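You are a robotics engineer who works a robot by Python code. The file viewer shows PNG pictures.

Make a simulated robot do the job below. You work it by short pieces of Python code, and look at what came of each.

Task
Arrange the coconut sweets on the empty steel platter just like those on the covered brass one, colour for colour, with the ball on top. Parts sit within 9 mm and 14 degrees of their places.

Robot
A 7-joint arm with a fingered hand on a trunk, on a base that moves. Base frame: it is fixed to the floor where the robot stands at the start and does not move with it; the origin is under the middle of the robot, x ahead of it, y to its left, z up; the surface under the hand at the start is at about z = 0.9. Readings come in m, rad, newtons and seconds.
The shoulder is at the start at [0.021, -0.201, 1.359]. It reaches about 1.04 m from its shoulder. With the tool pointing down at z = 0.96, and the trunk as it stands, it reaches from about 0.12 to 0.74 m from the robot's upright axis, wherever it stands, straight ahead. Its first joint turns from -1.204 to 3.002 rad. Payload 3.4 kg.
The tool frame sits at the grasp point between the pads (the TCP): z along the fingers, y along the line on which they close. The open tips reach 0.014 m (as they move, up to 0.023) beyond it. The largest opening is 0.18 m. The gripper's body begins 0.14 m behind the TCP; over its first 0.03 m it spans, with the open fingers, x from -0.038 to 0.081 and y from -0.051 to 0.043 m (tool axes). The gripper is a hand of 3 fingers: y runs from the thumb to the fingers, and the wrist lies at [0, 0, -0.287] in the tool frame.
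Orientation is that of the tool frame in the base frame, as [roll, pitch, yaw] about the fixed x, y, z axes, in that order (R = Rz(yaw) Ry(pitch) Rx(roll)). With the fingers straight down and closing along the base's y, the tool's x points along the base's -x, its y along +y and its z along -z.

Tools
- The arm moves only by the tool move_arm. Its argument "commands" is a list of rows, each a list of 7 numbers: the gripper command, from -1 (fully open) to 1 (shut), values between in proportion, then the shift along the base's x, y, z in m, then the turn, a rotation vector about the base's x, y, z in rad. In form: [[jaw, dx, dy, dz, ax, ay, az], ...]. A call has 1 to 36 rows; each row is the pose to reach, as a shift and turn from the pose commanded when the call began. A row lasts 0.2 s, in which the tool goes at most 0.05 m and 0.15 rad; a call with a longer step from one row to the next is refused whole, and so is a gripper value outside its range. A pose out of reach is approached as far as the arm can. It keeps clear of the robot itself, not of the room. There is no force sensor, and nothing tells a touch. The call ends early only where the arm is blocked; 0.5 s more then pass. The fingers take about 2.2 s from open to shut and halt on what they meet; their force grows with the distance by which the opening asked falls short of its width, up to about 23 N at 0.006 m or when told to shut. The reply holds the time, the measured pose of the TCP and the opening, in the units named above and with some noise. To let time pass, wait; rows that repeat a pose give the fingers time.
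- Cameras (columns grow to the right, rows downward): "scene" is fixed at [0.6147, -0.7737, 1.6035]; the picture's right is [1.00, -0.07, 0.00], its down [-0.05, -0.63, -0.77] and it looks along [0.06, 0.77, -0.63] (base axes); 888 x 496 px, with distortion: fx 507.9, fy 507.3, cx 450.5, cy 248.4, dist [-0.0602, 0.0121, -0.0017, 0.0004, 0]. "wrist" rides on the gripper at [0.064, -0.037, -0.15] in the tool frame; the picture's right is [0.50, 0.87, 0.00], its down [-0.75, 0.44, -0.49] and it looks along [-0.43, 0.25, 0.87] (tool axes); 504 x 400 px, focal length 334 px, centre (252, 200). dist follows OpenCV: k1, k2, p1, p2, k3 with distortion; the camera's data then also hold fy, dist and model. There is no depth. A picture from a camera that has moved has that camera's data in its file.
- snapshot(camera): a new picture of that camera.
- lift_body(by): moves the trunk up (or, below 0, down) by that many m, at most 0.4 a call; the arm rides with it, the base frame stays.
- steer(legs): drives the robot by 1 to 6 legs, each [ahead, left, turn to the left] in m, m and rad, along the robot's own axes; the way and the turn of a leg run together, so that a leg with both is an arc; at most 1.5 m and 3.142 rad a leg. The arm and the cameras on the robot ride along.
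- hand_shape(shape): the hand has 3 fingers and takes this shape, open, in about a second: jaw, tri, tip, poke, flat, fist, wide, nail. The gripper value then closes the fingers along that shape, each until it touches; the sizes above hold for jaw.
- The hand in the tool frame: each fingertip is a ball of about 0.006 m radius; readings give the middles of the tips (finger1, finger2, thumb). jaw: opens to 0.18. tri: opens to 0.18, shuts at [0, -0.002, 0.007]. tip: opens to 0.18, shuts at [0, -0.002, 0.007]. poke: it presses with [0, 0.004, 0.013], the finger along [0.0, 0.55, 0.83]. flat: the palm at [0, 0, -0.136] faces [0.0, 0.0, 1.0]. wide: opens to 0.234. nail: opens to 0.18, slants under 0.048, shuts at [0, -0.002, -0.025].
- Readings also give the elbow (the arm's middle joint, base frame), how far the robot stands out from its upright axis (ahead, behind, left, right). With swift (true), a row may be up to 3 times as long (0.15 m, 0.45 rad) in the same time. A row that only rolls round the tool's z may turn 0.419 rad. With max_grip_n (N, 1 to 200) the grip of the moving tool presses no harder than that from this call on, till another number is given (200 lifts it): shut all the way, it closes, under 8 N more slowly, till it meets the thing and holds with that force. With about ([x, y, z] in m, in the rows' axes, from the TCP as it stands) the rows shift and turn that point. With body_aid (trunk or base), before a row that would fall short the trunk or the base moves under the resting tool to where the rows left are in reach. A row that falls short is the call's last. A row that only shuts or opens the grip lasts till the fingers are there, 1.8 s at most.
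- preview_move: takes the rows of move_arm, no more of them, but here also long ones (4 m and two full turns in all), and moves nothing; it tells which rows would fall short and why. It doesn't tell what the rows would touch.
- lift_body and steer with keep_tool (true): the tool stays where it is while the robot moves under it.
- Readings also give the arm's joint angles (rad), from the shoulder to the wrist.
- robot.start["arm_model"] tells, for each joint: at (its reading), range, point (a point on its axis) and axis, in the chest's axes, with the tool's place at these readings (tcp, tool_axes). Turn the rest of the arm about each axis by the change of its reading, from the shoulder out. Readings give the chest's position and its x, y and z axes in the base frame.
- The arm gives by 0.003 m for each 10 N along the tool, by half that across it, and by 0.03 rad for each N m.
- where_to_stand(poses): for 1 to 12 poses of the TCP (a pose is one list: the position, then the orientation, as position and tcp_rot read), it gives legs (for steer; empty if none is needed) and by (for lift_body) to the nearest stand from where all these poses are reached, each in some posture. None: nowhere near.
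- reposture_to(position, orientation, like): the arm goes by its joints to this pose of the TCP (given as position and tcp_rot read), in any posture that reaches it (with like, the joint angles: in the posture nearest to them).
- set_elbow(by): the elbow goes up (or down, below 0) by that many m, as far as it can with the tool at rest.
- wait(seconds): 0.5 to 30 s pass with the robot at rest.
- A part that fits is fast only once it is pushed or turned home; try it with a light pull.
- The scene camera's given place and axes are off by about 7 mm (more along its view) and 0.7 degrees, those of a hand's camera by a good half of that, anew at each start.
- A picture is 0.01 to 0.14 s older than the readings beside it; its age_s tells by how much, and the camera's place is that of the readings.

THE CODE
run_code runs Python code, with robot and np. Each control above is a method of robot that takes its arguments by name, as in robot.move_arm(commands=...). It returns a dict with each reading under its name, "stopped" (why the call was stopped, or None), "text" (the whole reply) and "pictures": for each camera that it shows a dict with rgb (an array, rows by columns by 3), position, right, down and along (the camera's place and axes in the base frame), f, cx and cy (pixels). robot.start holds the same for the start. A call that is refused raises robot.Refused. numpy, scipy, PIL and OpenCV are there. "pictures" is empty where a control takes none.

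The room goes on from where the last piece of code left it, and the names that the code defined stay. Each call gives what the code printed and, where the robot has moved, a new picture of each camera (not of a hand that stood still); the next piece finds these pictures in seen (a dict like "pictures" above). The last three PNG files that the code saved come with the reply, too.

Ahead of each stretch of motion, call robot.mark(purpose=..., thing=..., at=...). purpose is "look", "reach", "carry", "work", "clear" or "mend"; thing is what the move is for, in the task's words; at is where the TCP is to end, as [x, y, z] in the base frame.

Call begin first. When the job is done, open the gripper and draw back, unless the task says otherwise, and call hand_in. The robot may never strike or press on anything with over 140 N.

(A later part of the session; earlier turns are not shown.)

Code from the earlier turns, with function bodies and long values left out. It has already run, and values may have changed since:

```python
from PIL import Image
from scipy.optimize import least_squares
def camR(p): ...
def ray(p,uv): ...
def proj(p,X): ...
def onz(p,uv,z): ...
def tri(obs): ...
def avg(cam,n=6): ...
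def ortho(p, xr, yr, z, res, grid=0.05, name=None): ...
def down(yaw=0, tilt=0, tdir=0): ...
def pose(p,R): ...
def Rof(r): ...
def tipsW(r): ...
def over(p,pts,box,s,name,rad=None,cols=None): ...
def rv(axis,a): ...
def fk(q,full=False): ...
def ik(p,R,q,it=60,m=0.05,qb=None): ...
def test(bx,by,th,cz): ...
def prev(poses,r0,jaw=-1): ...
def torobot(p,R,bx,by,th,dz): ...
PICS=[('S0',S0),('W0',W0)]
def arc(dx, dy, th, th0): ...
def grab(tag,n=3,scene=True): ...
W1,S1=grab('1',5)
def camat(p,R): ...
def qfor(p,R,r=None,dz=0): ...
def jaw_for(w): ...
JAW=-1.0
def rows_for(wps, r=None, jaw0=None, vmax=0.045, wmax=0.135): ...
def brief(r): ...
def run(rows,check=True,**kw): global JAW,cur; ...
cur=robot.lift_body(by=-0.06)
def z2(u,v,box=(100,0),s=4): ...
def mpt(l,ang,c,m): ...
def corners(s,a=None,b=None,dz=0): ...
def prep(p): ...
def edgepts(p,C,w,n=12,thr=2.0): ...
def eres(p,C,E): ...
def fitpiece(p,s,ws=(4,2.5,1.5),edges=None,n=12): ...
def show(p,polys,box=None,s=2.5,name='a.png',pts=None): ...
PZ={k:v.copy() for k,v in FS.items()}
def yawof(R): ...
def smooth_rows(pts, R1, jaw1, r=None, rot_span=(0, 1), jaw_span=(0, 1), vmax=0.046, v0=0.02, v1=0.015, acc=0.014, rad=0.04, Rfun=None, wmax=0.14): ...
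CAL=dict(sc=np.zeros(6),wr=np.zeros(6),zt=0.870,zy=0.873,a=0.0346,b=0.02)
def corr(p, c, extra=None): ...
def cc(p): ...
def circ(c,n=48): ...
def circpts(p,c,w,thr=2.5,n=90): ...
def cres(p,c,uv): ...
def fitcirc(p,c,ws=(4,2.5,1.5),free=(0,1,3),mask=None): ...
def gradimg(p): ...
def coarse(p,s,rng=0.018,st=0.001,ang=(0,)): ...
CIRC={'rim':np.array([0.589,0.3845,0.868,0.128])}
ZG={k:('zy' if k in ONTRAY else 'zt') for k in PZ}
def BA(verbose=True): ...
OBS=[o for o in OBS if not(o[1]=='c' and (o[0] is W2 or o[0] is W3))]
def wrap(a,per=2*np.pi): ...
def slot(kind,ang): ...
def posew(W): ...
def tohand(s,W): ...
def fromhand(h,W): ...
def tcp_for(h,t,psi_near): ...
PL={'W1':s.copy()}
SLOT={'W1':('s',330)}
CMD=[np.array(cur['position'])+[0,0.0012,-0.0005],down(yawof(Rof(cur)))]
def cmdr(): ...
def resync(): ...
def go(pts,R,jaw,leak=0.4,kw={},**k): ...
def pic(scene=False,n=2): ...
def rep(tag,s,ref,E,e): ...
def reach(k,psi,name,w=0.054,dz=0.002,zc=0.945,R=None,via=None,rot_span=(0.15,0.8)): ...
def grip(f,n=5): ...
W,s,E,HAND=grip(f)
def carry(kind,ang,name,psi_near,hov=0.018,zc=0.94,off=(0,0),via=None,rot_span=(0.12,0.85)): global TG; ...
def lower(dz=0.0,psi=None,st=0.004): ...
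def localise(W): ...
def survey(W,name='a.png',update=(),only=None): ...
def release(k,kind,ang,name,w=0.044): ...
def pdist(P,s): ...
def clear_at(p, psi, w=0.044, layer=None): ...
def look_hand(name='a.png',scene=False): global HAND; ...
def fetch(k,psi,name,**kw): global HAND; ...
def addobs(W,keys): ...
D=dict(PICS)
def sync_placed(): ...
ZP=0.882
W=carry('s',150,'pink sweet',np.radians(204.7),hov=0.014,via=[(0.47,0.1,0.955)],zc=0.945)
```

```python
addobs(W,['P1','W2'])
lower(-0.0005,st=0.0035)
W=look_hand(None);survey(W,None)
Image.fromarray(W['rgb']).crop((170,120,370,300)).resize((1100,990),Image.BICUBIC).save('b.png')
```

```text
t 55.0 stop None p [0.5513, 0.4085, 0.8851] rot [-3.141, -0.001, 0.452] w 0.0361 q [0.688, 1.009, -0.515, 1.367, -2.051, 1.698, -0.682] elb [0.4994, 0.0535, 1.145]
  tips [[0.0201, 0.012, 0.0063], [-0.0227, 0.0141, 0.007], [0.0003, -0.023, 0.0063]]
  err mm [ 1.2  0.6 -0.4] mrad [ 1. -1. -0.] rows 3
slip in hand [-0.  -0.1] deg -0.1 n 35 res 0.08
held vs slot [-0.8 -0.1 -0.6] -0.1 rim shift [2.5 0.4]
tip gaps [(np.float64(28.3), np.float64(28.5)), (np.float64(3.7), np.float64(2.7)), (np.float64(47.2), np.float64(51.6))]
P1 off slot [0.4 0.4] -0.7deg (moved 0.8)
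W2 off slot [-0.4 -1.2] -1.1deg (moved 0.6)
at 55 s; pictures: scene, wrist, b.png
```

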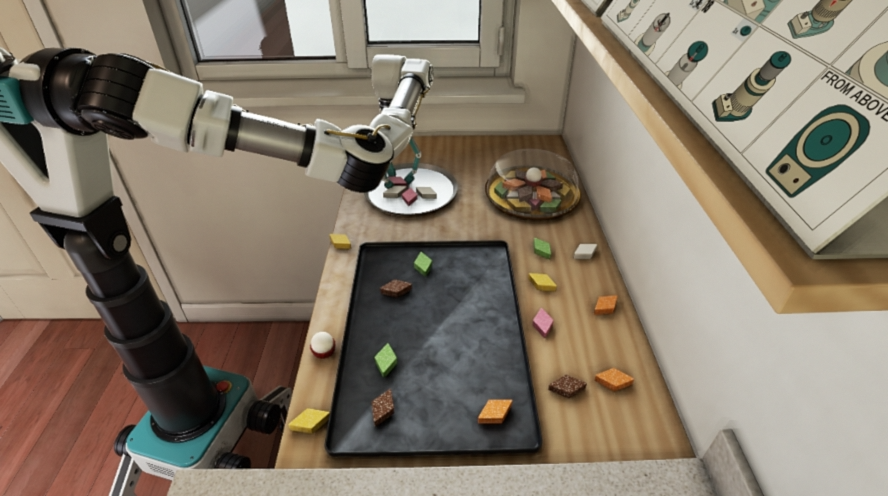

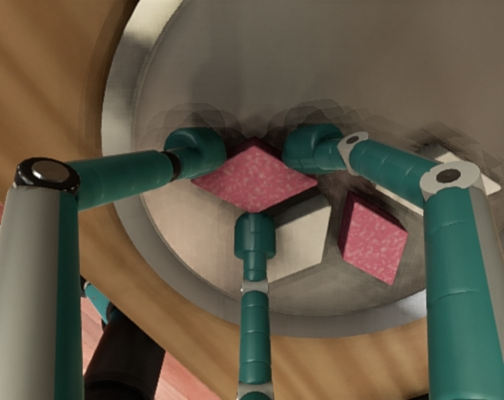

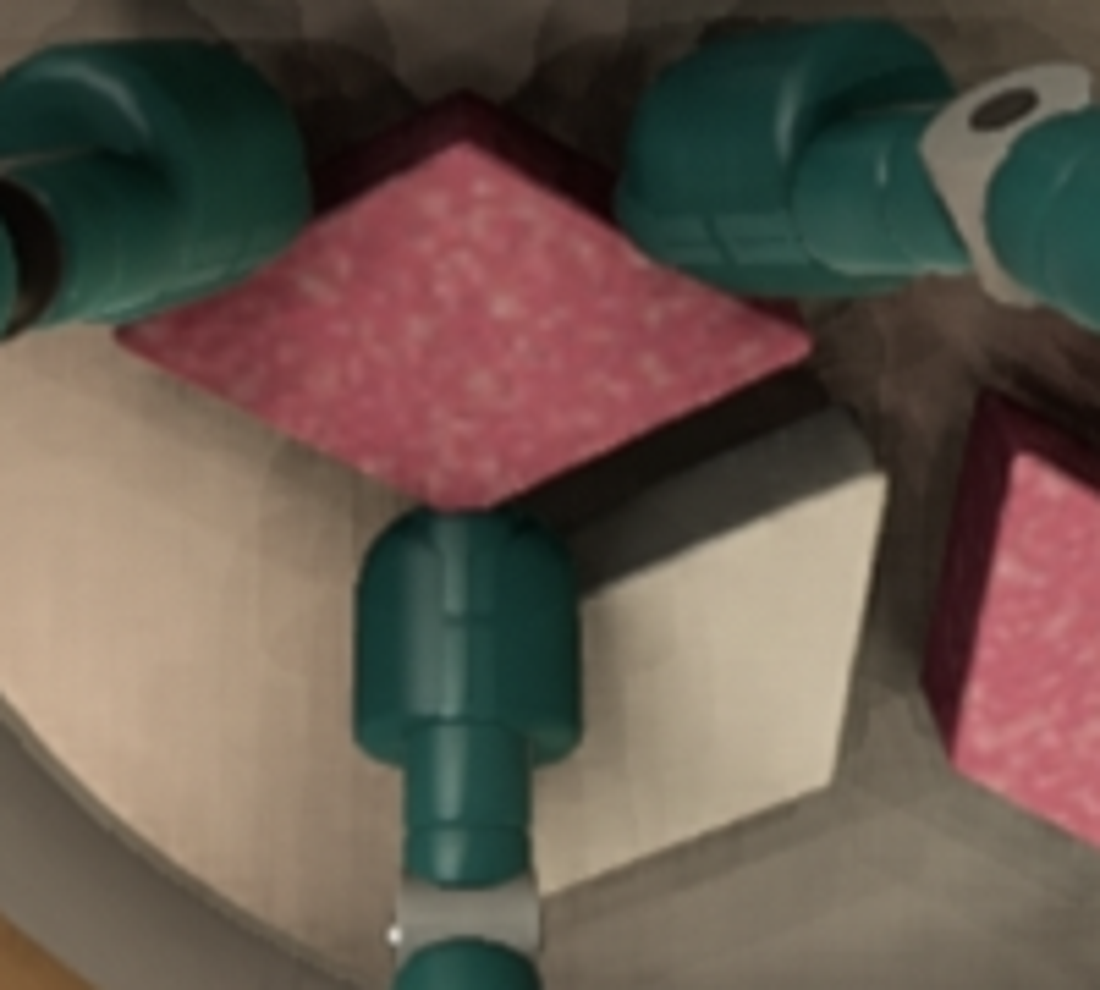

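```python
W=release('P3','s',150,'pink sweet',w=0.043)
addobs(W,['P1','W2','P3'])
x,idx,sd=BA();sync_placed()
fetch('G1',PZ['G1'][3]+np.radians(120),'green sweet',dz=0.001)
W=carry('r',180,'green sweet',np.radians(204.7),hov=0.014)
```

```text
t 56.1 stop None p [0.5511, 0.4084, 0.885] rot [-3.141, -0.001, 0.452] w 0.0423 q [0.686, 1.009, -0.515, 1.367, -2.051, 1.696, -0.681] elb [0.4994, 0.0535, 1.145]
  tips [[0.0237, 0.0131, 0.0075], [-0.024, 0.0151, 0.0086], [0.0003, -0.0269, 0.007]]
  (rim not used 35 0.18 [0.0026 0.0004] )
P1 off slot [3.  0.8] -0.7deg (moved 2.2)
W2 off slot [ 2.2 -0.7] -1.2deg (moved 2.2)
P3 off slot [1.7 0.5] 0.9deg (moved 0.4)
  (rim not used 35 0.18 [0.0026 0.0004] )
sc [-3.0, 2.6, -4.0, 0.6, 0.7, 0.1] +- [1.3, 1.6, 1.3, 1.3, 1.1, 1.0]
wr [-1.2, 1.5, -2.1, 7.2, 4.6, 0.6] +- [0.2, 0.6, 1.0, 0.8, 0.8, 1.0]
ab [34.4, 19.9] +- [0.1, 0.1]
mod [908.2, 342.2, -38.9, 46.4, 81.3, 47.0, 14.8, 879.7] +- [0.6, 0.6, 2.3, 0.5, 0.3, 0.3, 0.7, 1.4]
zp [882.0] +- [1.2]
zt [876.7] +- [1.2]
zy [881.5] +- [1.1]
rim [587.7, 379.0, 877.5, 124.9] +- [0.2, 0.2, 1.2, 0.3]
flat [587.9, 378.4, 866.4, 113.3] +- [0.3, 0.3, 1.3, 0.4]
pics [[0.2, -0.6, 0.0, 0.1, 0.2, 0.2], [-1.1, 0.4, 0.0, 0.0, -1.0, -0.1], [0.4, 0.3, 0.2, -0.6, 0.1, -0.4], [0.5, 0.4, 0.0, -0.4, 0.5, -0.0], [-0.2, -0.0, 0.1, -0.1, -0.2, 0.3], [-0.3, 0.5, -0.3, -0.3, -0.7, -0.2]]
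res [('rim', 0.21), ('flat', 0.64), ('flat', 0.59), ('P1', 0.15), ('W2', 0.17), ('rim', 0.12), ('W1p', 0.2), ('rim', 0.13), ('W1p', 0.17), ('P1p', 0.26), ('rim', 0.12), ('W1p', 0.08), ('P1p', 0.16), ('W2p', 0.1), ('P3', 0.21), ('rim', 0.12), ('P1p', 0.12), ('W2p', 0.12), ('rim', 0.12), ('P1p', 0.09), ('W2p', 0.11), ('P3p', 0.24), ('W', 0.83), ('S', 0.69), ('', 1.29)]
{'W1': ([2.5, -2.1], 0.6), 'P1': ([1.7, 0.6], -0.8), 'W2': ([0.9, -1.0], -1.2), 'P3': ([0.3, 0.4], 1.0)}
t 59.6 stop None p [0.6106, 0.0628, 0.883] rot [-3.142, -0.001, 0.63] w 0.0532 q [0.41, 2.012, -1.267, 1.758, -1.178, 0.731, -1.295] elb [0.4795, -0.1523, 1.4313]
  tips [[0.0288, 0.0155, 0.0074], [-0.0281, 0.0158, 0.0082], [-0.0004, -0.0334, 0.0076]]
  err mm [-0.8 -1.1  0.5] mrad [ 0. -1. -5.] rows 13
piece vs plan [0.  0.4] deg 0.2 n 47 res 0.41
  in tool [-0.4  0.1  1.2] 240.5
t 60.9 stop None p [0.611, 0.0631, 0.8826] rot [-3.142, -0.001, 0.63] w 0.0368 q [0.41, 2.012, -1.267, 1.756, -1.178, 0.731, -1.295] elb [0.4775, -0.1498, 1.4297]
  tips [[0.0218, 0.0132, 0.0068], [-0.0196, 0.0105, 0.0072], [-0.0002, -0.0242, 0.0069]]
moved by grip [1.6 1. ] deg 0.1 n 37 res 0.16
target [0.5049 0.3858 0.8828] psi 204.1
t 64.7 stop None p [0.5043, 0.3865, 0.8957] rot [-3.133, -0.004, 0.424] w 0.0363 q [0.586, 1.051, -0.456, 1.567, -2.014, 1.726, -0.52] elb [0.5031, 0.0279, 1.1416]
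  tips [[0.0229, 0.0132, 0.0066], [-0.0196, 0.0105, 0.0072], [-0.0002, -0.0242, 0.0069]]
  err mm [-0.6  0.7 -1.1] mrad [ 9. -0.  4.] rows 12
slip in hand [0.1 0.1] deg -0.1 n 40 res 0.17
  (rim not used 27 0.1 [-0.0001 -0.0019] )
held vs slot [ 0.9 -1.1 14.1] 0.1 rim shift [0. 0.]
tip gaps [(np.float64(3.5), np.float64(2.4)), (np.float64(26.5), np.float64(26.6)), (np.float64(25.2), np.float64(25.2))]
at 65 s; pictures: scene, wrist, b.png, a.png
```

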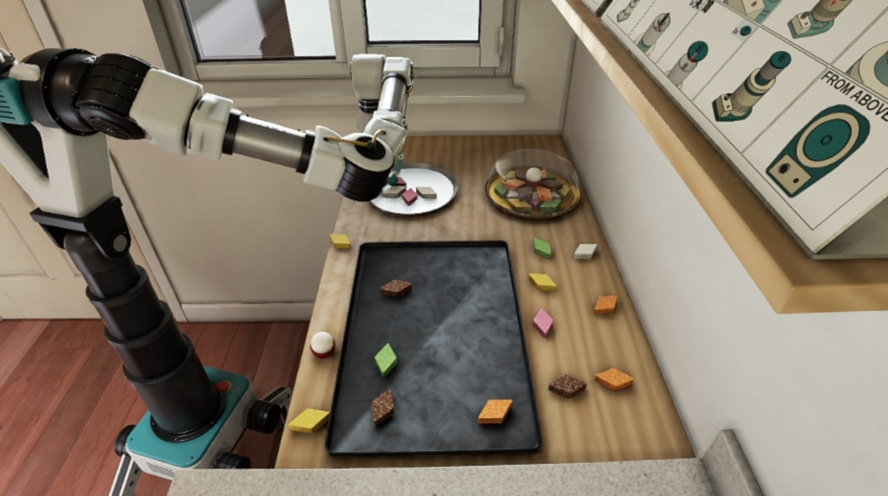

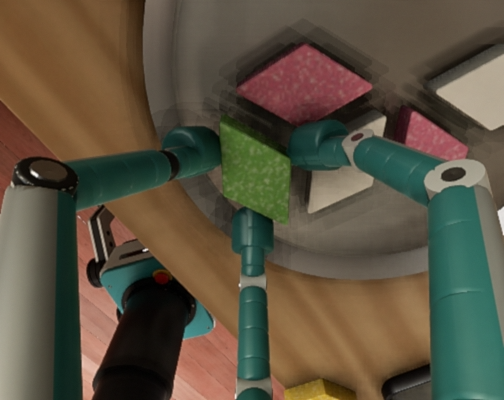

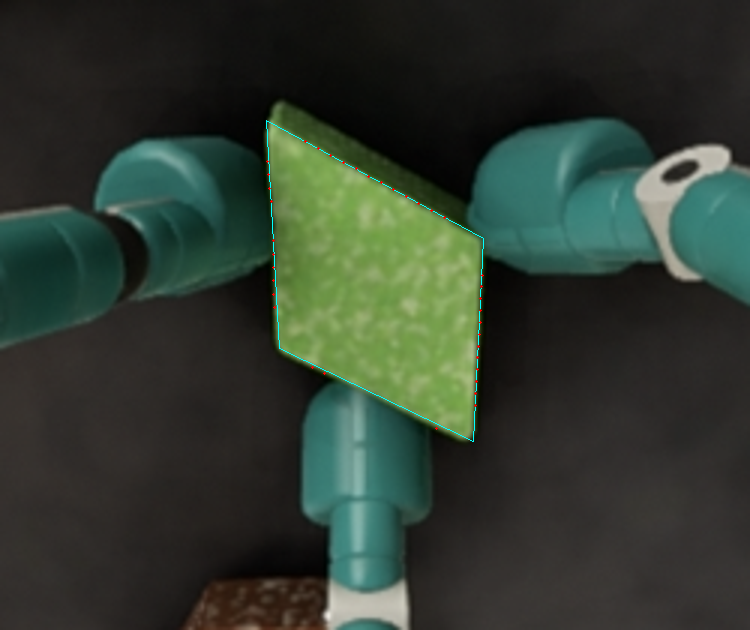

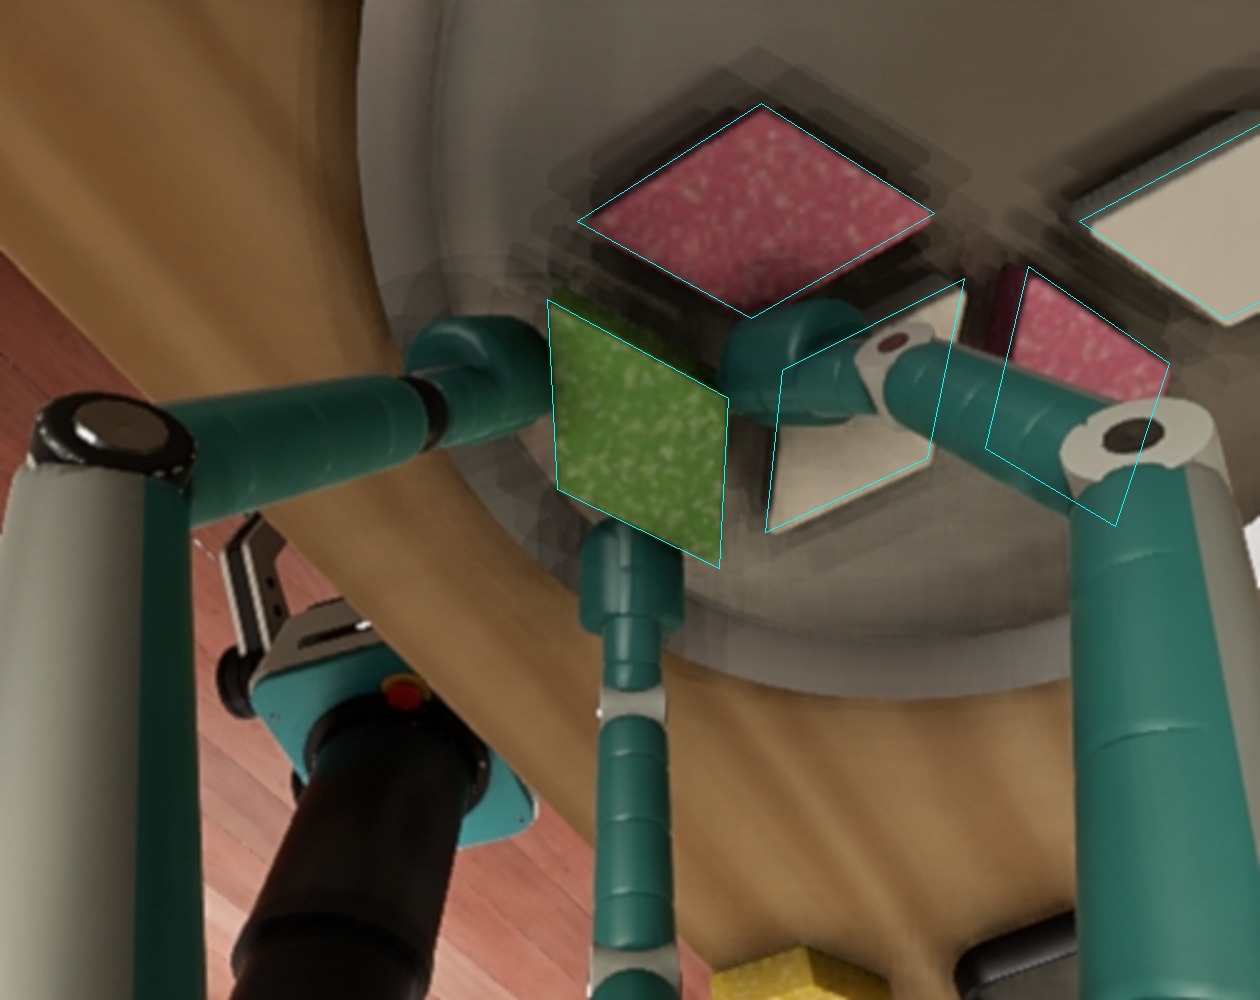

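```python
CEN=np.array([0.5877,0.379])
def localise(W,skip=()):
    # shift of the camera that best fits the rim and the sweets already laid
    c=cc(W);base=c['position'].copy();d=np.zeros(2)
    for w in(5,3,1.8):
        c['position']=base-np.r_[d,0]
        uvr=circpts(c,CIRC['rim'],w);Es={k:edgepts(c,corners(v),w,8) for k,v in PL.items() if k not in skip and v[2]<ZP+0.005}
        def f(x):
            q=dict(c);q['position']=base-np.r_[x,0]
            return np.concatenate([x/0.003*0.5]+([cres(q,CIRC['rim'],uvr)] if len(uvr) else [])+[0.5*eres(q,corners(PL[k]),E) for k,E in Es.items() if len(E)])
        d=least_squares(f,d,loss='cauchy',f_scale=0.5,x_scale=0.001).x
    c['position']=base-np.r_[d,0]
    return c,d
TG=slot('r',180)
lower(-0.0005,st=0.0035)
W=look_hand(None);survey(W,None)
Image.fromarray(W['rgb']).crop((200,60,420,260)).resize((1100,1000),Image.BICUBIC).save('b.png')
```

```text
t 65.7 stop None p [0.5053, 0.386, 0.8832] rot [3.141, 0.001, 0.424] w 0.0363 q [0.581, 1.04, -0.468, 1.545, -2.026, 1.712, -0.531] elb [0.4969, 0.0296, 1.1405]
  tips [[0.0225, 0.0122, 0.0059], [-0.0196, 0.0105, 0.0072], [-0.0002, -0.0242, 0.0069]]
  err mm [ 0.1 -0.3  0.9] mrad [-1.  1.  2.] rows 3
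slip in hand [-0.   0.5] deg 0.4 n 35 res 0.17
held vs slot [1.1 0.2 0.5] 0.6 rim shift [0.1 0.8]
tip gaps [(np.float64(3.3), np.float64(1.8)), (np.float64(26.2), np.float64(26.4)), (np.float64(24.6), np.float64(24.5))]
W1 off slot [ 1.4 -2.6] 0.6deg (moved 0.5)
P1 off slot [0.9 0.2] -0.9deg (moved 0.3)
W2 off slot [ 0.2 -1.5] -1.2deg (moved 0.1)
P3 off slot [-0.3 -0. ] 1.5deg (moved 0.2)
at 66 s; pictures: scene, wrist, b.png
```

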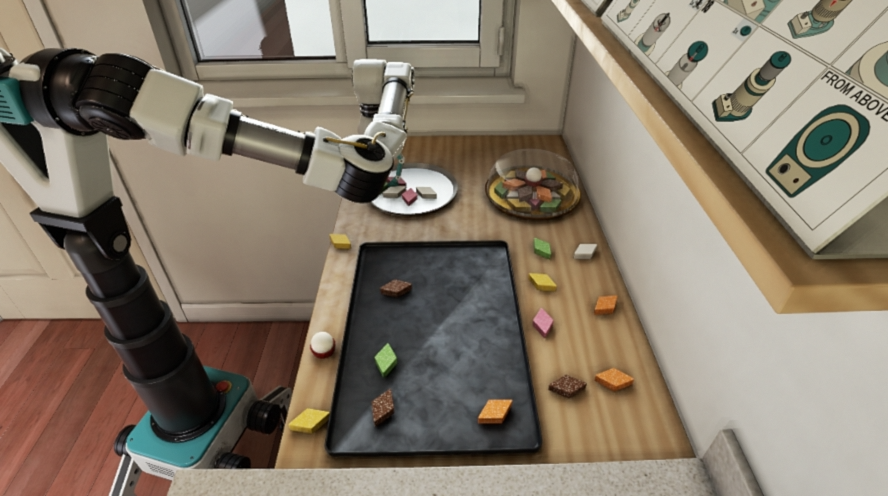

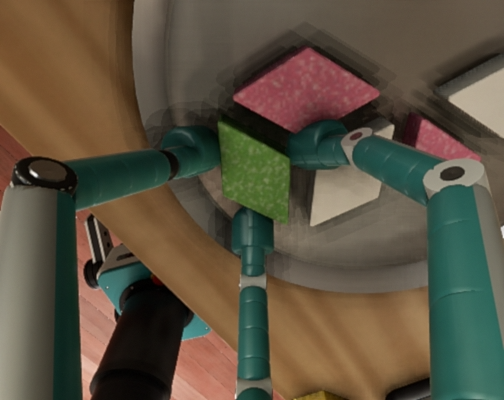

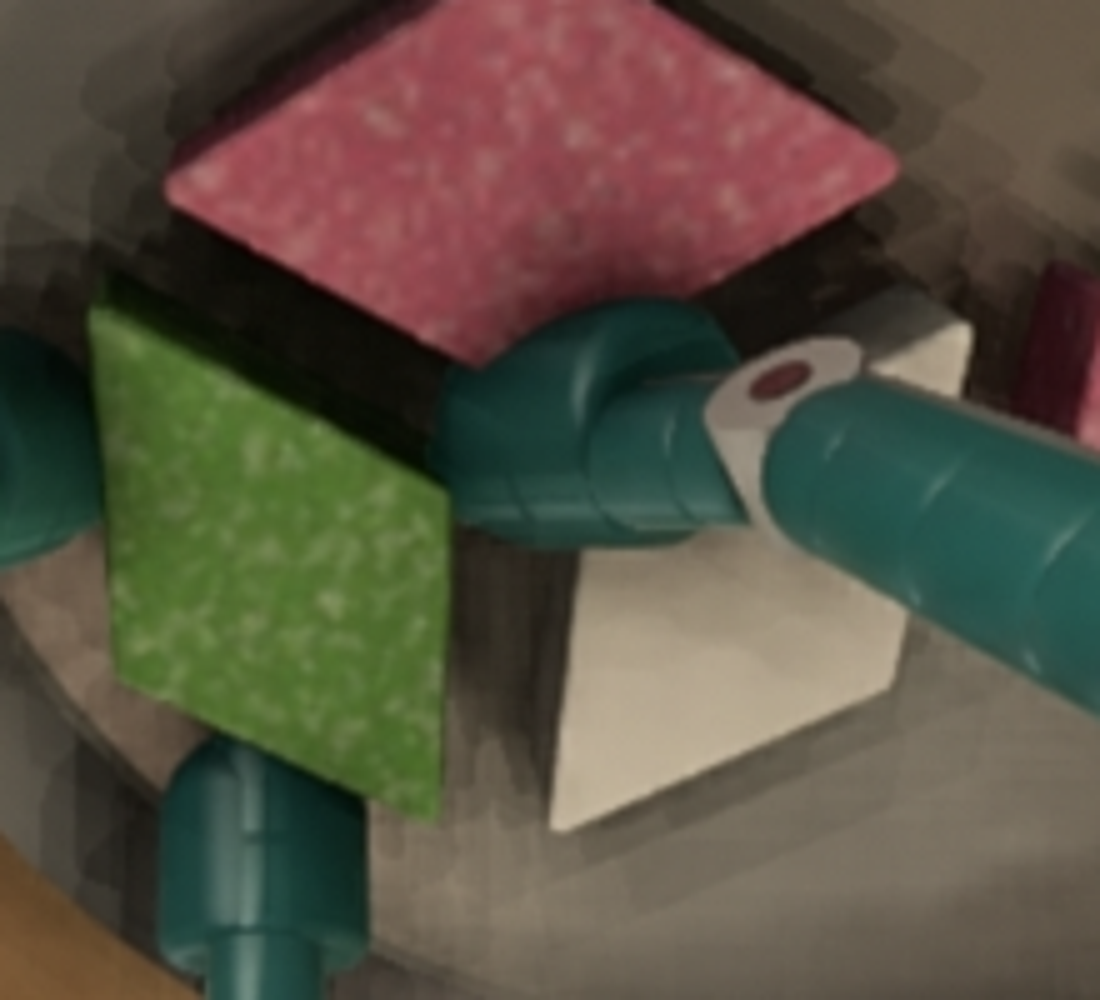

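```python
W=release('G1','r',180,'green sweet',w=0.043)
fetch('Y2',PZ['Y2'][3]+np.radians(180),'yellow sweet',dz=0.001,w=0.053,zc=0.935,rot_span=(0.15,0.8))
W=carry('r',240,'yellow sweet',np.radians(144.7),hov=0.014,zc=0.935)
```

```text
t 66.7 stop None p [0.5052, 0.3861, 0.8832] rot [3.141, 0.001, 0.424] w 0.0419 q [0.579, 1.04, -0.468, 1.545, -2.026, 1.71, -0.531] elb [0.4969, 0.0296, 1.1405]
  tips [[0.025, 0.014, 0.0072], [-0.0235, 0.0132, 0.0078], [0.0003, -0.028, 0.0074]]
W1 off slot [ 1.5 -2.6] 0.6deg (moved 0.5)
W2 off slot [ 0.2 -1.4] -1.0deg (moved 0.2)
P3 off slot [-0.2 -0. ] 1.5deg (moved 0.2)
G1 off slot [1.2 0.9] -0.1deg (moved 0.2)
t 70.0 stop None p [0.4207, 0.163, 0.8779] rot [-3.138, -0.001, -0.639] w 0.0519 q [0.068, 1.876, -0.679, 2.196, -1.686, 0.892, 0.878] elb [0.5113, -0.0943, 1.3948]
  tips [[0.0277, 0.0168, 0.0075], [-0.0285, 0.0171, 0.0083], [0.0004, -0.0337, 0.0067]]
  err mm [ 0.4 -1.1  0.2] mrad [ 2. -3.  4.] rows 13
piece vs plan [ 0.5 -0.6] deg -0.4 n 48 res 0.33
  in tool [-0.5  0.8  1.5] -180.5
t 71.7 stop None p [0.4198, 0.1632, 0.8782] rot [-3.139, 0.0, -0.648] w 0.0363 q [0.066, 1.873, -0.677, 2.192, -1.686, 0.895, 0.885] elb [0.5097, -0.0937, 1.3908]
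  tips [[0.0215, 0.0129, 0.0067], [-0.0208, 0.0119, 0.0061], [-0.0002, -0.0255, 0.0072]]
moved by grip [0.6 1.1] deg -0.3 n 40 res 0.25
target [0.5399 0.3119 0.8831] psi 145.1
t 74.2 stop None p [0.541, 0.3125, 0.8967] rot [3.141, 0.003, -0.611] w 0.037 q [0.309, 1.225, -0.278, 1.635, -1.901, 1.627, 0.45] elb [0.5121, -0.043, 1.1813]
  tips [[0.0226, 0.0116, 0.0072], [-0.0195, 0.0109, 0.0068], [-0.0002, -0.0255, 0.0072]]
  err mm [ 1.1  0.6 -0.4] mrad [ 1.  3. -2.] rows 9
slip in hand [0.8 0.1] deg 0.2 n 37 res 0.28
held vs slot [ 1.5  0.9 13.2] 0.1 rim shift [ 0.1 -0.9]
tip gaps [(np.float64(25.1), np.float64(24.9)), (np.float64(23.5), np.float64(23.6)), (np.float64(0.9), np.float64(-0.9))]
at 74 s; pictures: scene, wrist, b.png, a.png
```

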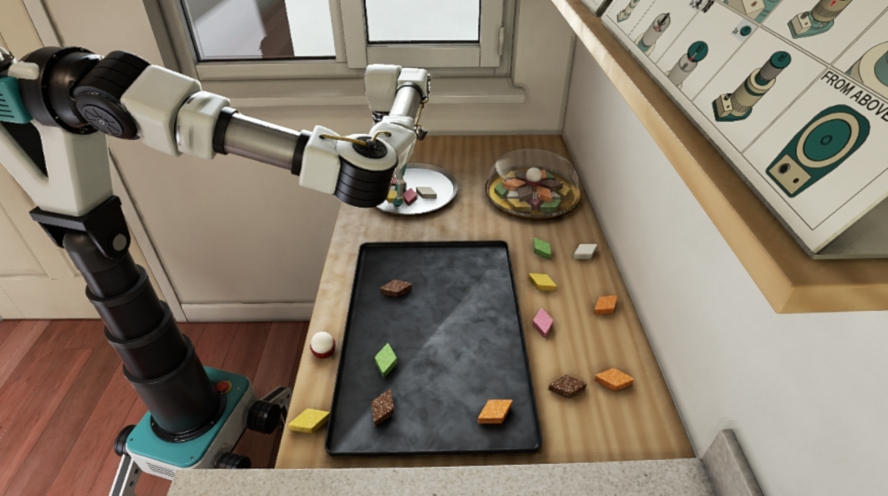

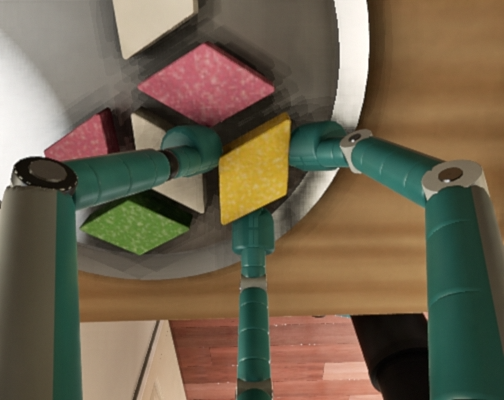

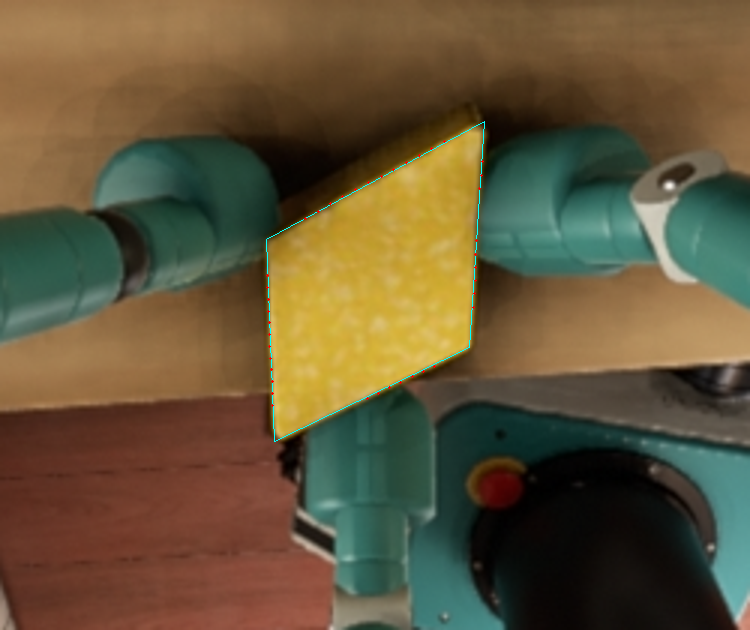

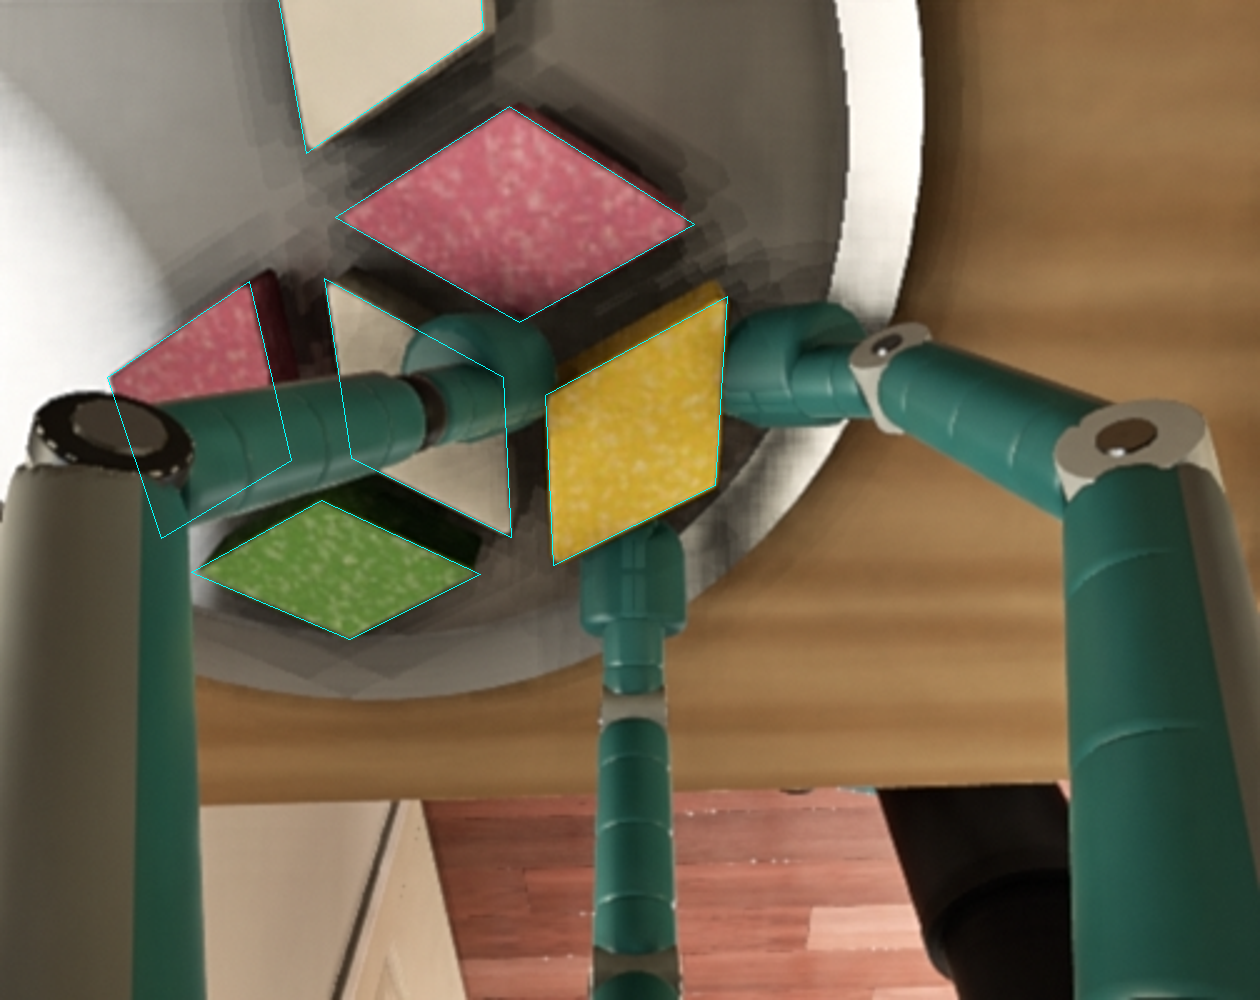

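```python
def best_off(w=0.043,lim=0.0025,want=2.6):
    global TG
    T0=TG.copy();best=None
    for dx in np.arange(-lim,lim+1e-6,0.0005):
        for dy in np.arange(-lim,lim+1e-6,0.0005):
            n=np.hypot(dx,dy)
            if n>lim+1e-6: continue
            T=T0+[dx,dy,0,0];p,psi=tcp_for(HAND,T,yawof(Rof(cur)));g=np.array(clear_at(p,psi,w))
            sc=min(g[:,0].min(),want+0.8)*0.4+min(g[:,1].min(),want)*0.6-0.3*n*1000
            if best is None or sc>best[0]: best=(sc,T,g,dx,dy)
    TG=best[1];print('aim off',round(best[3]*1000,1),round(best[4]*1000,1),'gaps',best[2].tolist())
best_off()
lower(-0.0005,st=0.0035)
W=look_hand(None)
W=release('Y2','r',240,'yellow sweet',w=0.043)
```

```text
aim off 0.0 -2.5 gaps [[26.1, 25.9], [26.0, 26.0], [3.3, 1.8]]
t 75.3 stop None p [0.5377, 0.31, 0.8822] rot [-3.141, 0.002, -0.611] w 0.0371 q [0.281, 1.225, -0.281, 1.635, -1.908, 1.593, 0.45] elb [0.513, -0.0487, 1.1759]
  tips [[0.0226, 0.0116, 0.0072], [-0.0195, 0.0109, 0.0068], [-0.0002, -0.0255, 0.0072]]
  err mm [-1.3  0.7 -0.3] mrad [2. 1. 2.] rows 3
slip in hand [0.1 0.1] deg -0.2 n 40 res 0.3
held vs slot [0.8 0.2 1.1] -0.0 rim shift [-1.2  0.9]
tip gaps [(np.float64(26.2), np.float64(26.0)), (np.float64(26.2), np.float64(26.3)), (np.float64(3.4), np.float64(1.5))]
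t 76.1 stop None p [0.5376, 0.3098, 0.8822] rot [-3.141, 0.002, -0.611] w 0.0408 q [0.281, 1.225, -0.281, 1.635, -1.906, 1.593, 0.452] elb [0.513, -0.0487, 1.1759]
  tips [[0.0241, 0.0139, 0.008], [-0.0215, 0.0134, 0.0076], [-0.0001, -0.0283, 0.0074]]
W1 off slot [ 2.5 -3.2] 0.6deg (moved 0.8)
P1 off slot [ 1.6 -0.7] -0.9deg (moved 0.9)
W2 off slot [-0.  -1.1] -0.8deg (moved 0.6)
P3 off slot [0.2 0. ] 1.3deg (moved 0.4)
G1 off slot [0.9 0.7] 0.2deg (moved 0.3)
Y2 off slot [ 0.5 -3. ] -0.3deg (moved 1.7)
at 76 s; pictures: scene, wrist, a.png
```

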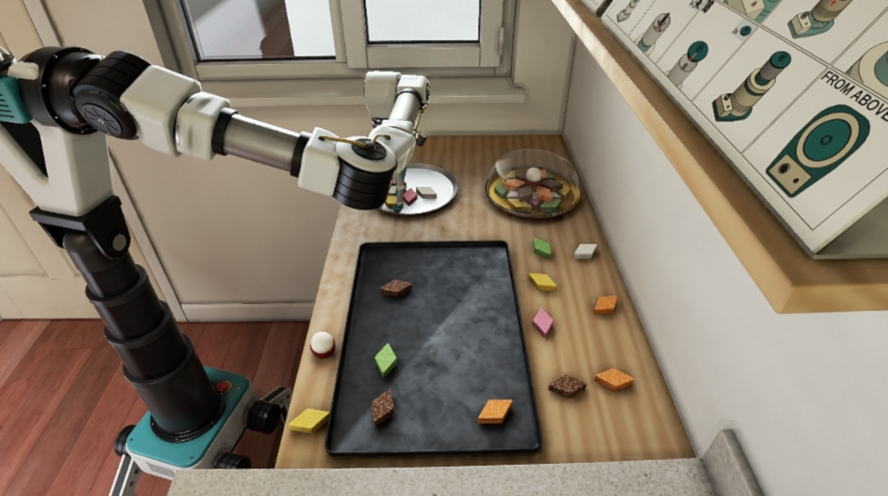

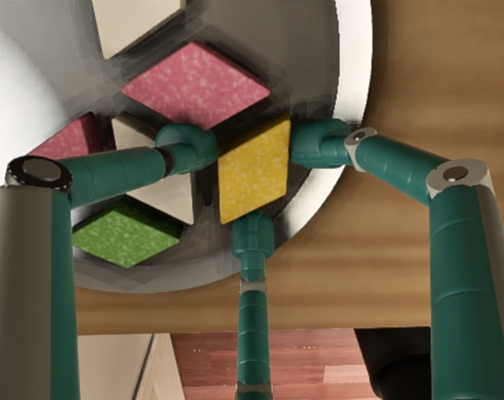

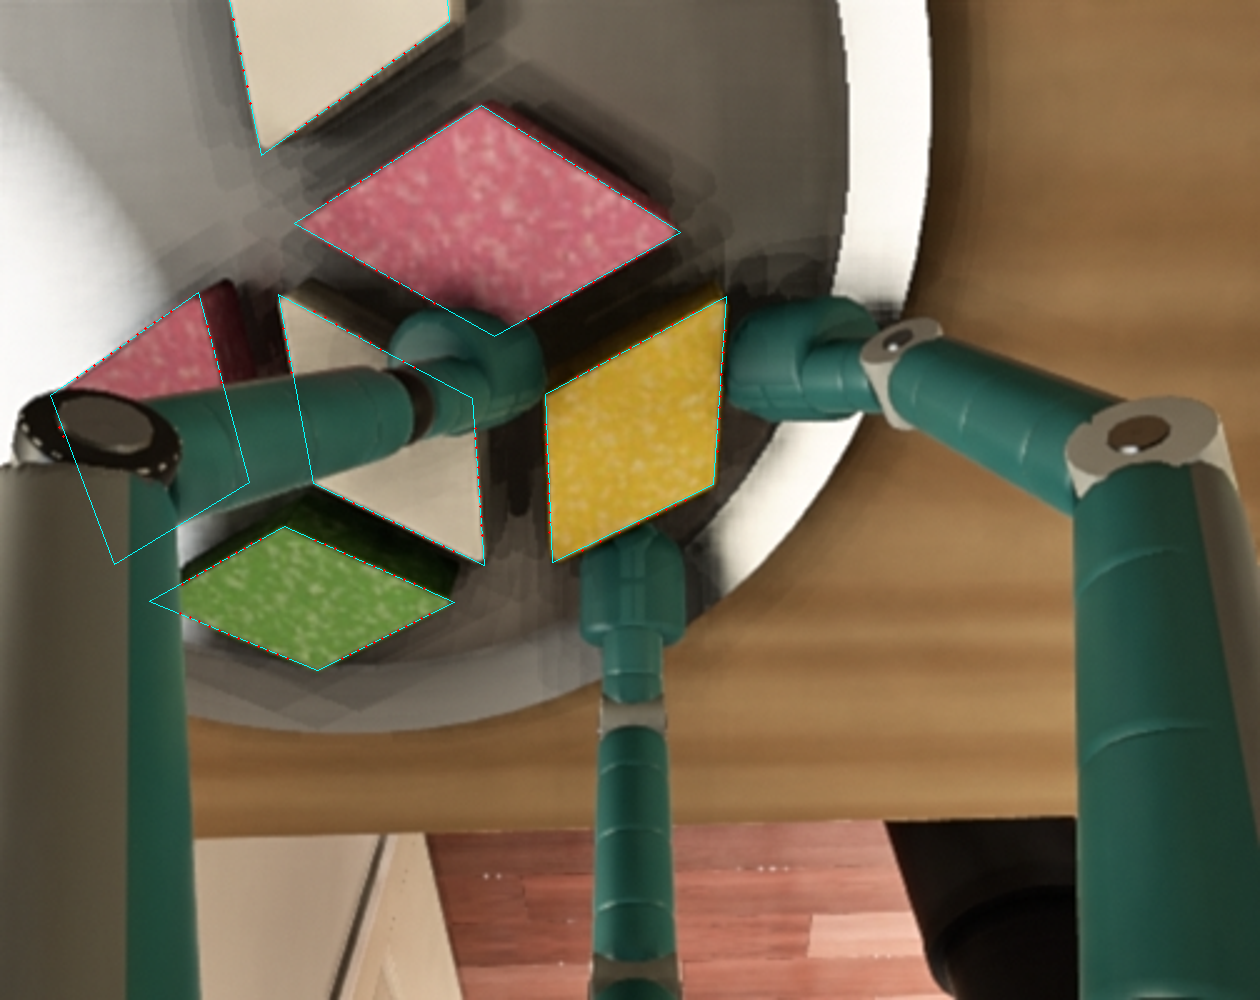

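```python
addobs(W,['W1','P1','W2','G1','Y2'])
fetch('G2',PZ['G2'][3]+np.radians(60),'green sweet',dz=0.0015,w=0.054)
W=carry('r',300,'green sweet',np.radians(84.7),hov=0.014)
ortho(cc(S1),(0.36,0.58),(-0.42,-0.08),0.8775,0.0003,grid=0.02,name='c.png')
```

```text
t 80.9 stop None p [0.5367, -0.1948, 0.8838] rot [3.141, 0.004, -0.622] w 0.0531 q [0.901, 2.433, -2.033, 1.866, -1.117, 0.606, -0.632] elb [0.3402, -0.2935, 1.4598]
  tips [[0.0291, 0.0163, 0.008], [-0.0292, 0.0168, 0.0085], [0.0005, -0.0336, 0.0073]]
  err mm [0.3 0.3 0.8] mrad [2. 4. 1.] rows 17
piece vs plan [0.1 0.5] deg -0.5 n 48 res 0.25
  in tool [-1.3  0.2  2.8] -60.4
t 81.9 stop None p [0.5368, -0.1948, 0.8838] rot [3.141, 0.004, -0.622] w 0.0351 q [0.902, 2.433, -2.033, 1.864, -1.117, 0.606, -0.632] elb [0.3402, -0.2935, 1.4598]
  tips [[0.0209, 0.0113, 0.0084], [-0.0225, 0.0133, 0.0077], [-0.0004, -0.0247, 0.0071]]
moved by grip [-0.8  0.1] deg 0.4 n 39 res 0.09
target [0.6222 0.3027 0.8848] psi 84.6
t 86.4 stop None p [0.6219, 0.3025, 0.8974] rot [-3.14, -0.001, -1.664] w 0.037 q [-0.733, 2.086, -0.068, 1.445, -0.93, 0.833, 1.162] elb [0.5149, 0.0405, 1.4153]
  tips [[0.0198, 0.012, 0.0073], [-0.0226, 0.013, 0.0066], [-0.0004, -0.0247, 0.0071]]
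  err mm [-0.3 -0.2 -1.4] mrad [-1. -1.  0.] rows 16
slip in hand [-0.1  0.9] deg -1.5 n 35 res 0.07
held vs slot [-0.9  0.3 13.4] -1.6 rim shift [ 0.8 -0.6]
tip gaps [(np.float64(25.7), np.float64(25.8)), (np.float64(2.2), np.float64(0.6)), (np.float64(23.8), np.float64(23.7))]
at 86 s; pictures: scene, wrist, b.png, a.png, c.png
```

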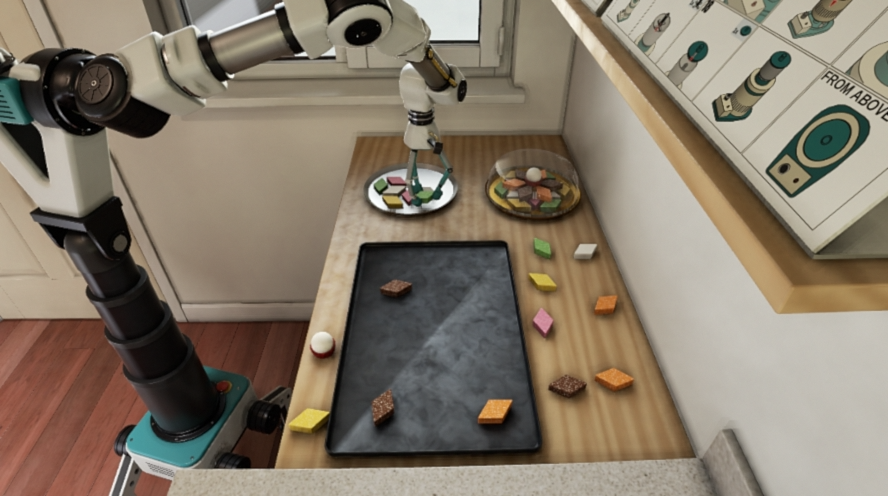

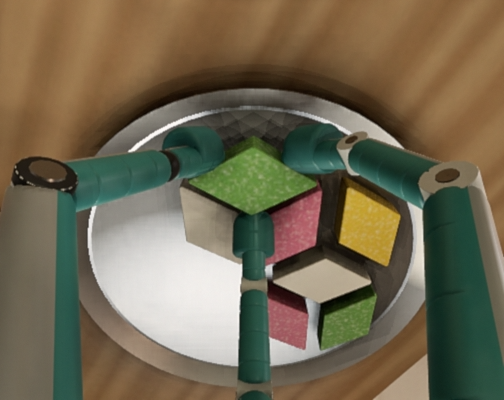

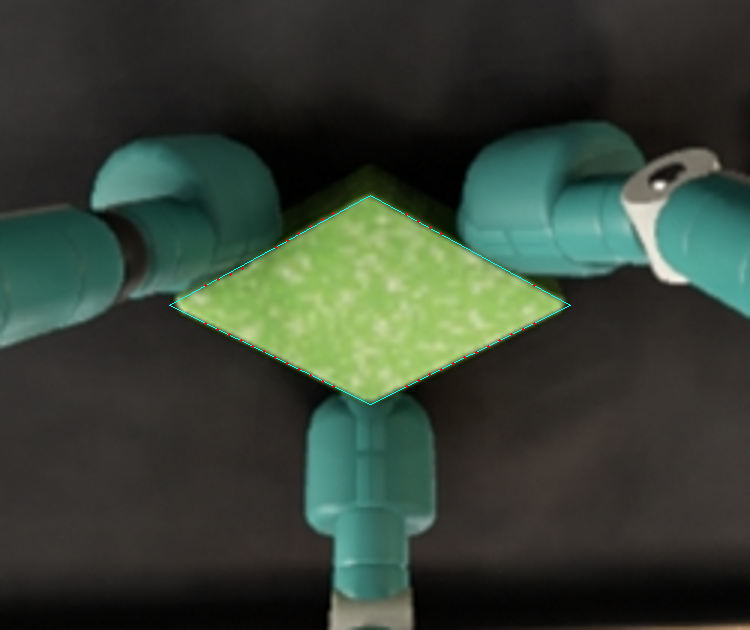

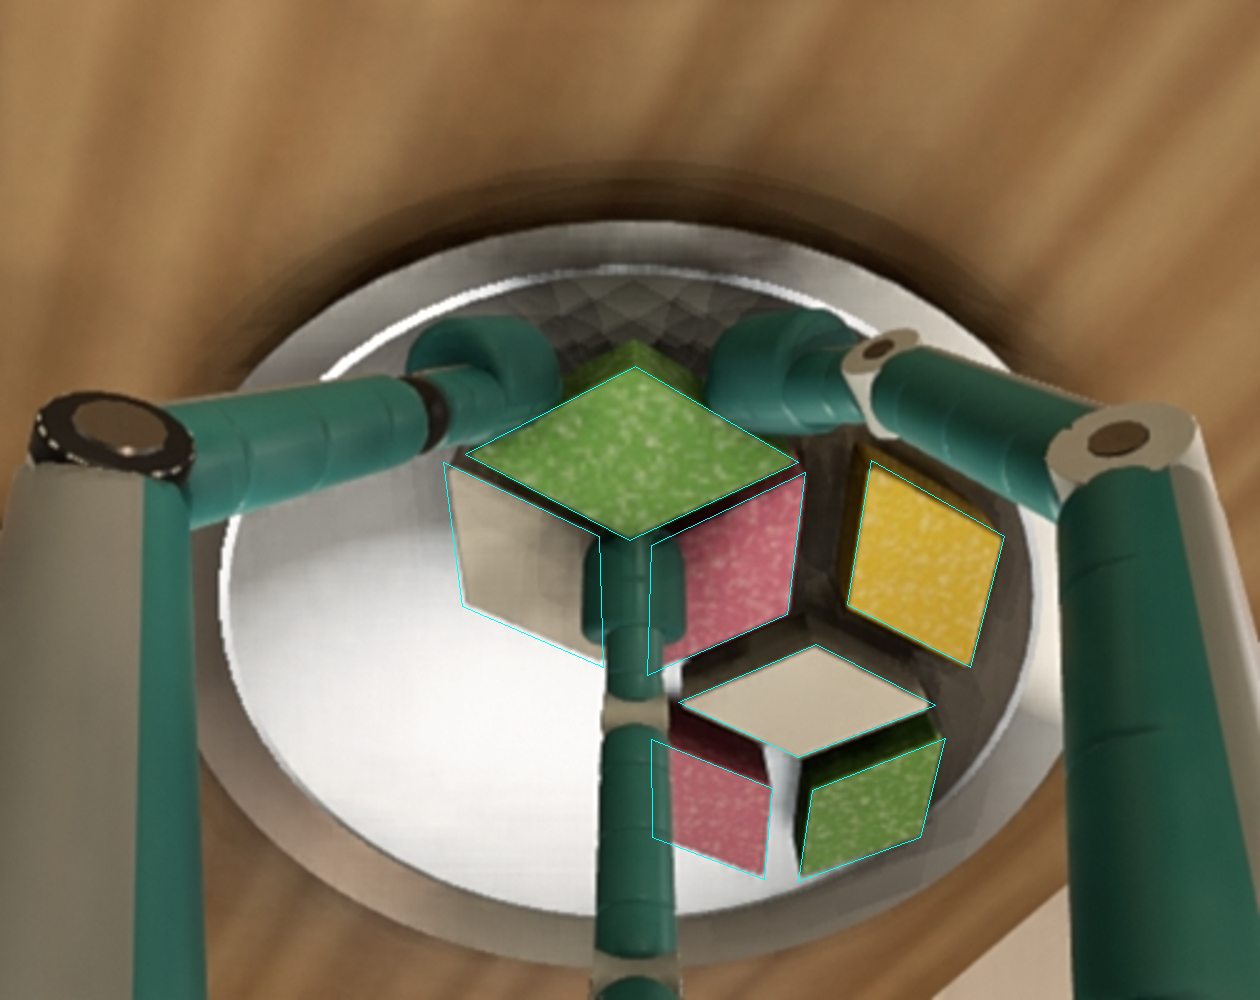

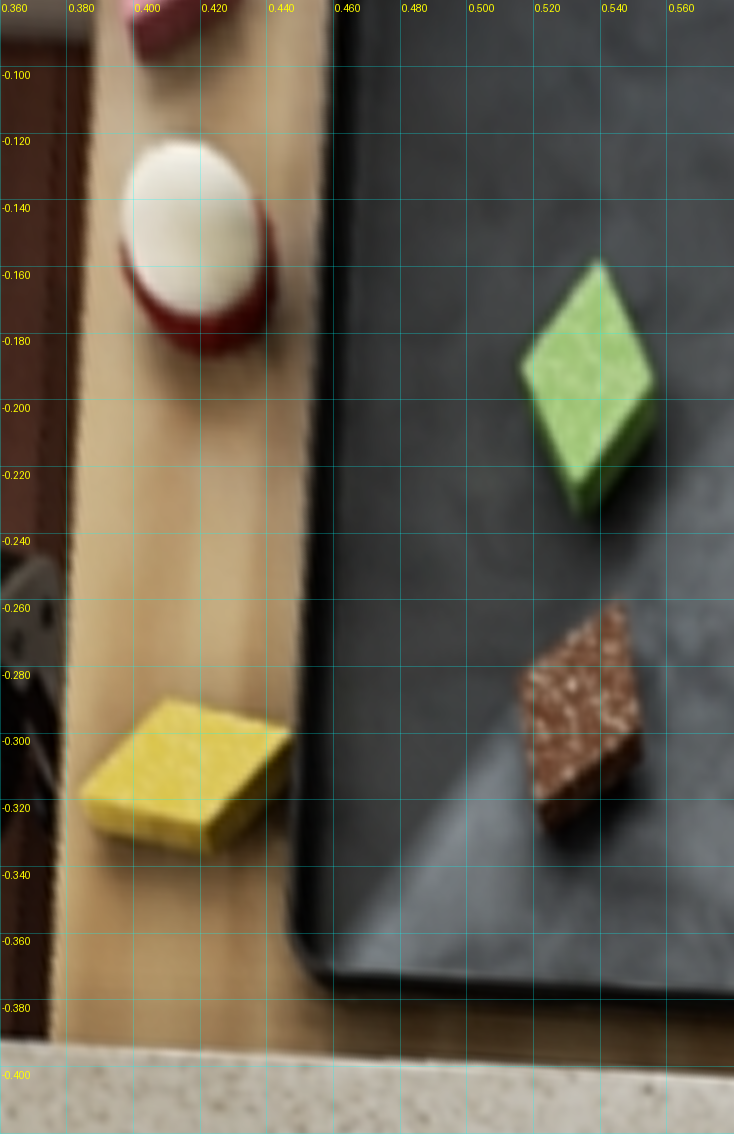

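```python
addobs(W,['W2','G1','Y2'])
best_off(lim=0.002)
lower(-0.0005,st=0.0035)
W=look_hand(None)
W=release('G2','r',300,'green sweet',w=0.0435)
addobs(W,['W1','P1','W2','P3','G1','Y2','G2'])
x,idx,sd=BA(False);sync_placed();print(CAL['zt'],CAL['zy'],CAL['zp'],CIRC['rim'],PZ['Y1'])
print(prev([(CMD[0]+[0,0,0.06],CMD[1]),(np.r_[PZ['Y1'][:2],0.94],down(np.radians(136))),(np.r_[PZ['Y1'][:2],0.878],down(np.radians(136)))],cur,JAW)['text'])
```

```text
aim off 1.0 -1.5 gaps [[27.4, 27.5], [3.9, 2.7], [25.2, 25.2]]
t 87.5 stop None p [0.6242, 0.3002, 0.8865] rot [3.14, -0.001, -1.638] w 0.0369 q [-0.775, 2.077, -0.049, 1.429, -0.927, 0.817, 1.127] elb [0.5129, 0.0473, 1.4075]
  tips [[0.0198, 0.012, 0.0073], [-0.0223, 0.0123, 0.0066], [-0.0004, -0.0247, 0.0071]]
  err mm [ 0.8 -0.1  2.2] mrad [-1.  2.  1.] rows 3
slip in hand [ 0.  -0.2] deg 0.0 n 35 res 0.19
held vs slot [ 1.1 -2.4  2.2] -0.0 rim shift [-0.8  1.9]
tip gaps [(np.float64(27.3), np.float64(27.4)), (np.float64(4.2), np.float64(2.4)), (np.float64(25.0), np.float64(24.9))]
t 88.4 stop None p [0.624, 0.3002, 0.8866] rot [3.14, -0.001, -1.638] w 0.0417 q [-0.775, 2.077, -0.049, 1.429, -0.927, 0.817, 1.127] elb [0.5129, 0.0473, 1.4075]
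  tips [[0.0232, 0.0131, 0.0072], [-0.0239, 0.0139, 0.0079], [-0.0001, -0.0273, 0.0069]]
W1 off slot [ 2.7 -3.4] 0.8deg (moved 1.1)
P1 off slot [ 1.  -0.5] -0.0deg (moved 0.6)
W2 off slot [ 0.2 -0.8] -0.8deg (moved 0.8)
P3 off slot [ 0.4 -0.1] 1.4deg (moved 0.6)
G1 off slot [1.  0.9] 0.6deg (moved 0.2)
Y2 off slot [ 0.5 -2.8] 0.1deg (moved 0.2)
G2 off slot [ 2.  -3.7] 1.6deg (moved 1.9)
{'W1': ([1.9, -2.8], 0.6), 'P1': ([1.1, 0.1], -0.7), 'W2': ([0.4, -1.1], -1.1), 'P3': ([0.1, -0.3], 0.8), 'G1': ([1.8, 0.3], 0.5), 'Y2': ([0.7, -2.2], 0.0), 'G2': ([1.5, -3.0], 1.8)}
0.8771643070731316 0.8816720841437036 0.8829435346969214 [0.58766912 0.37881123 0.8778624  0.1248041 ] [ 0.41528292 -0.3082676   0.87716431  0.2861512 ]
every row is in reach
fingertips at the last pose, as now bent (base frame): [[0.422, -0.334, 0.869], [0.388, -0.302, 0.868], [0.434, -0.289, 0.869]]
at 88 s; pictures: scene, wrist, a.png
```

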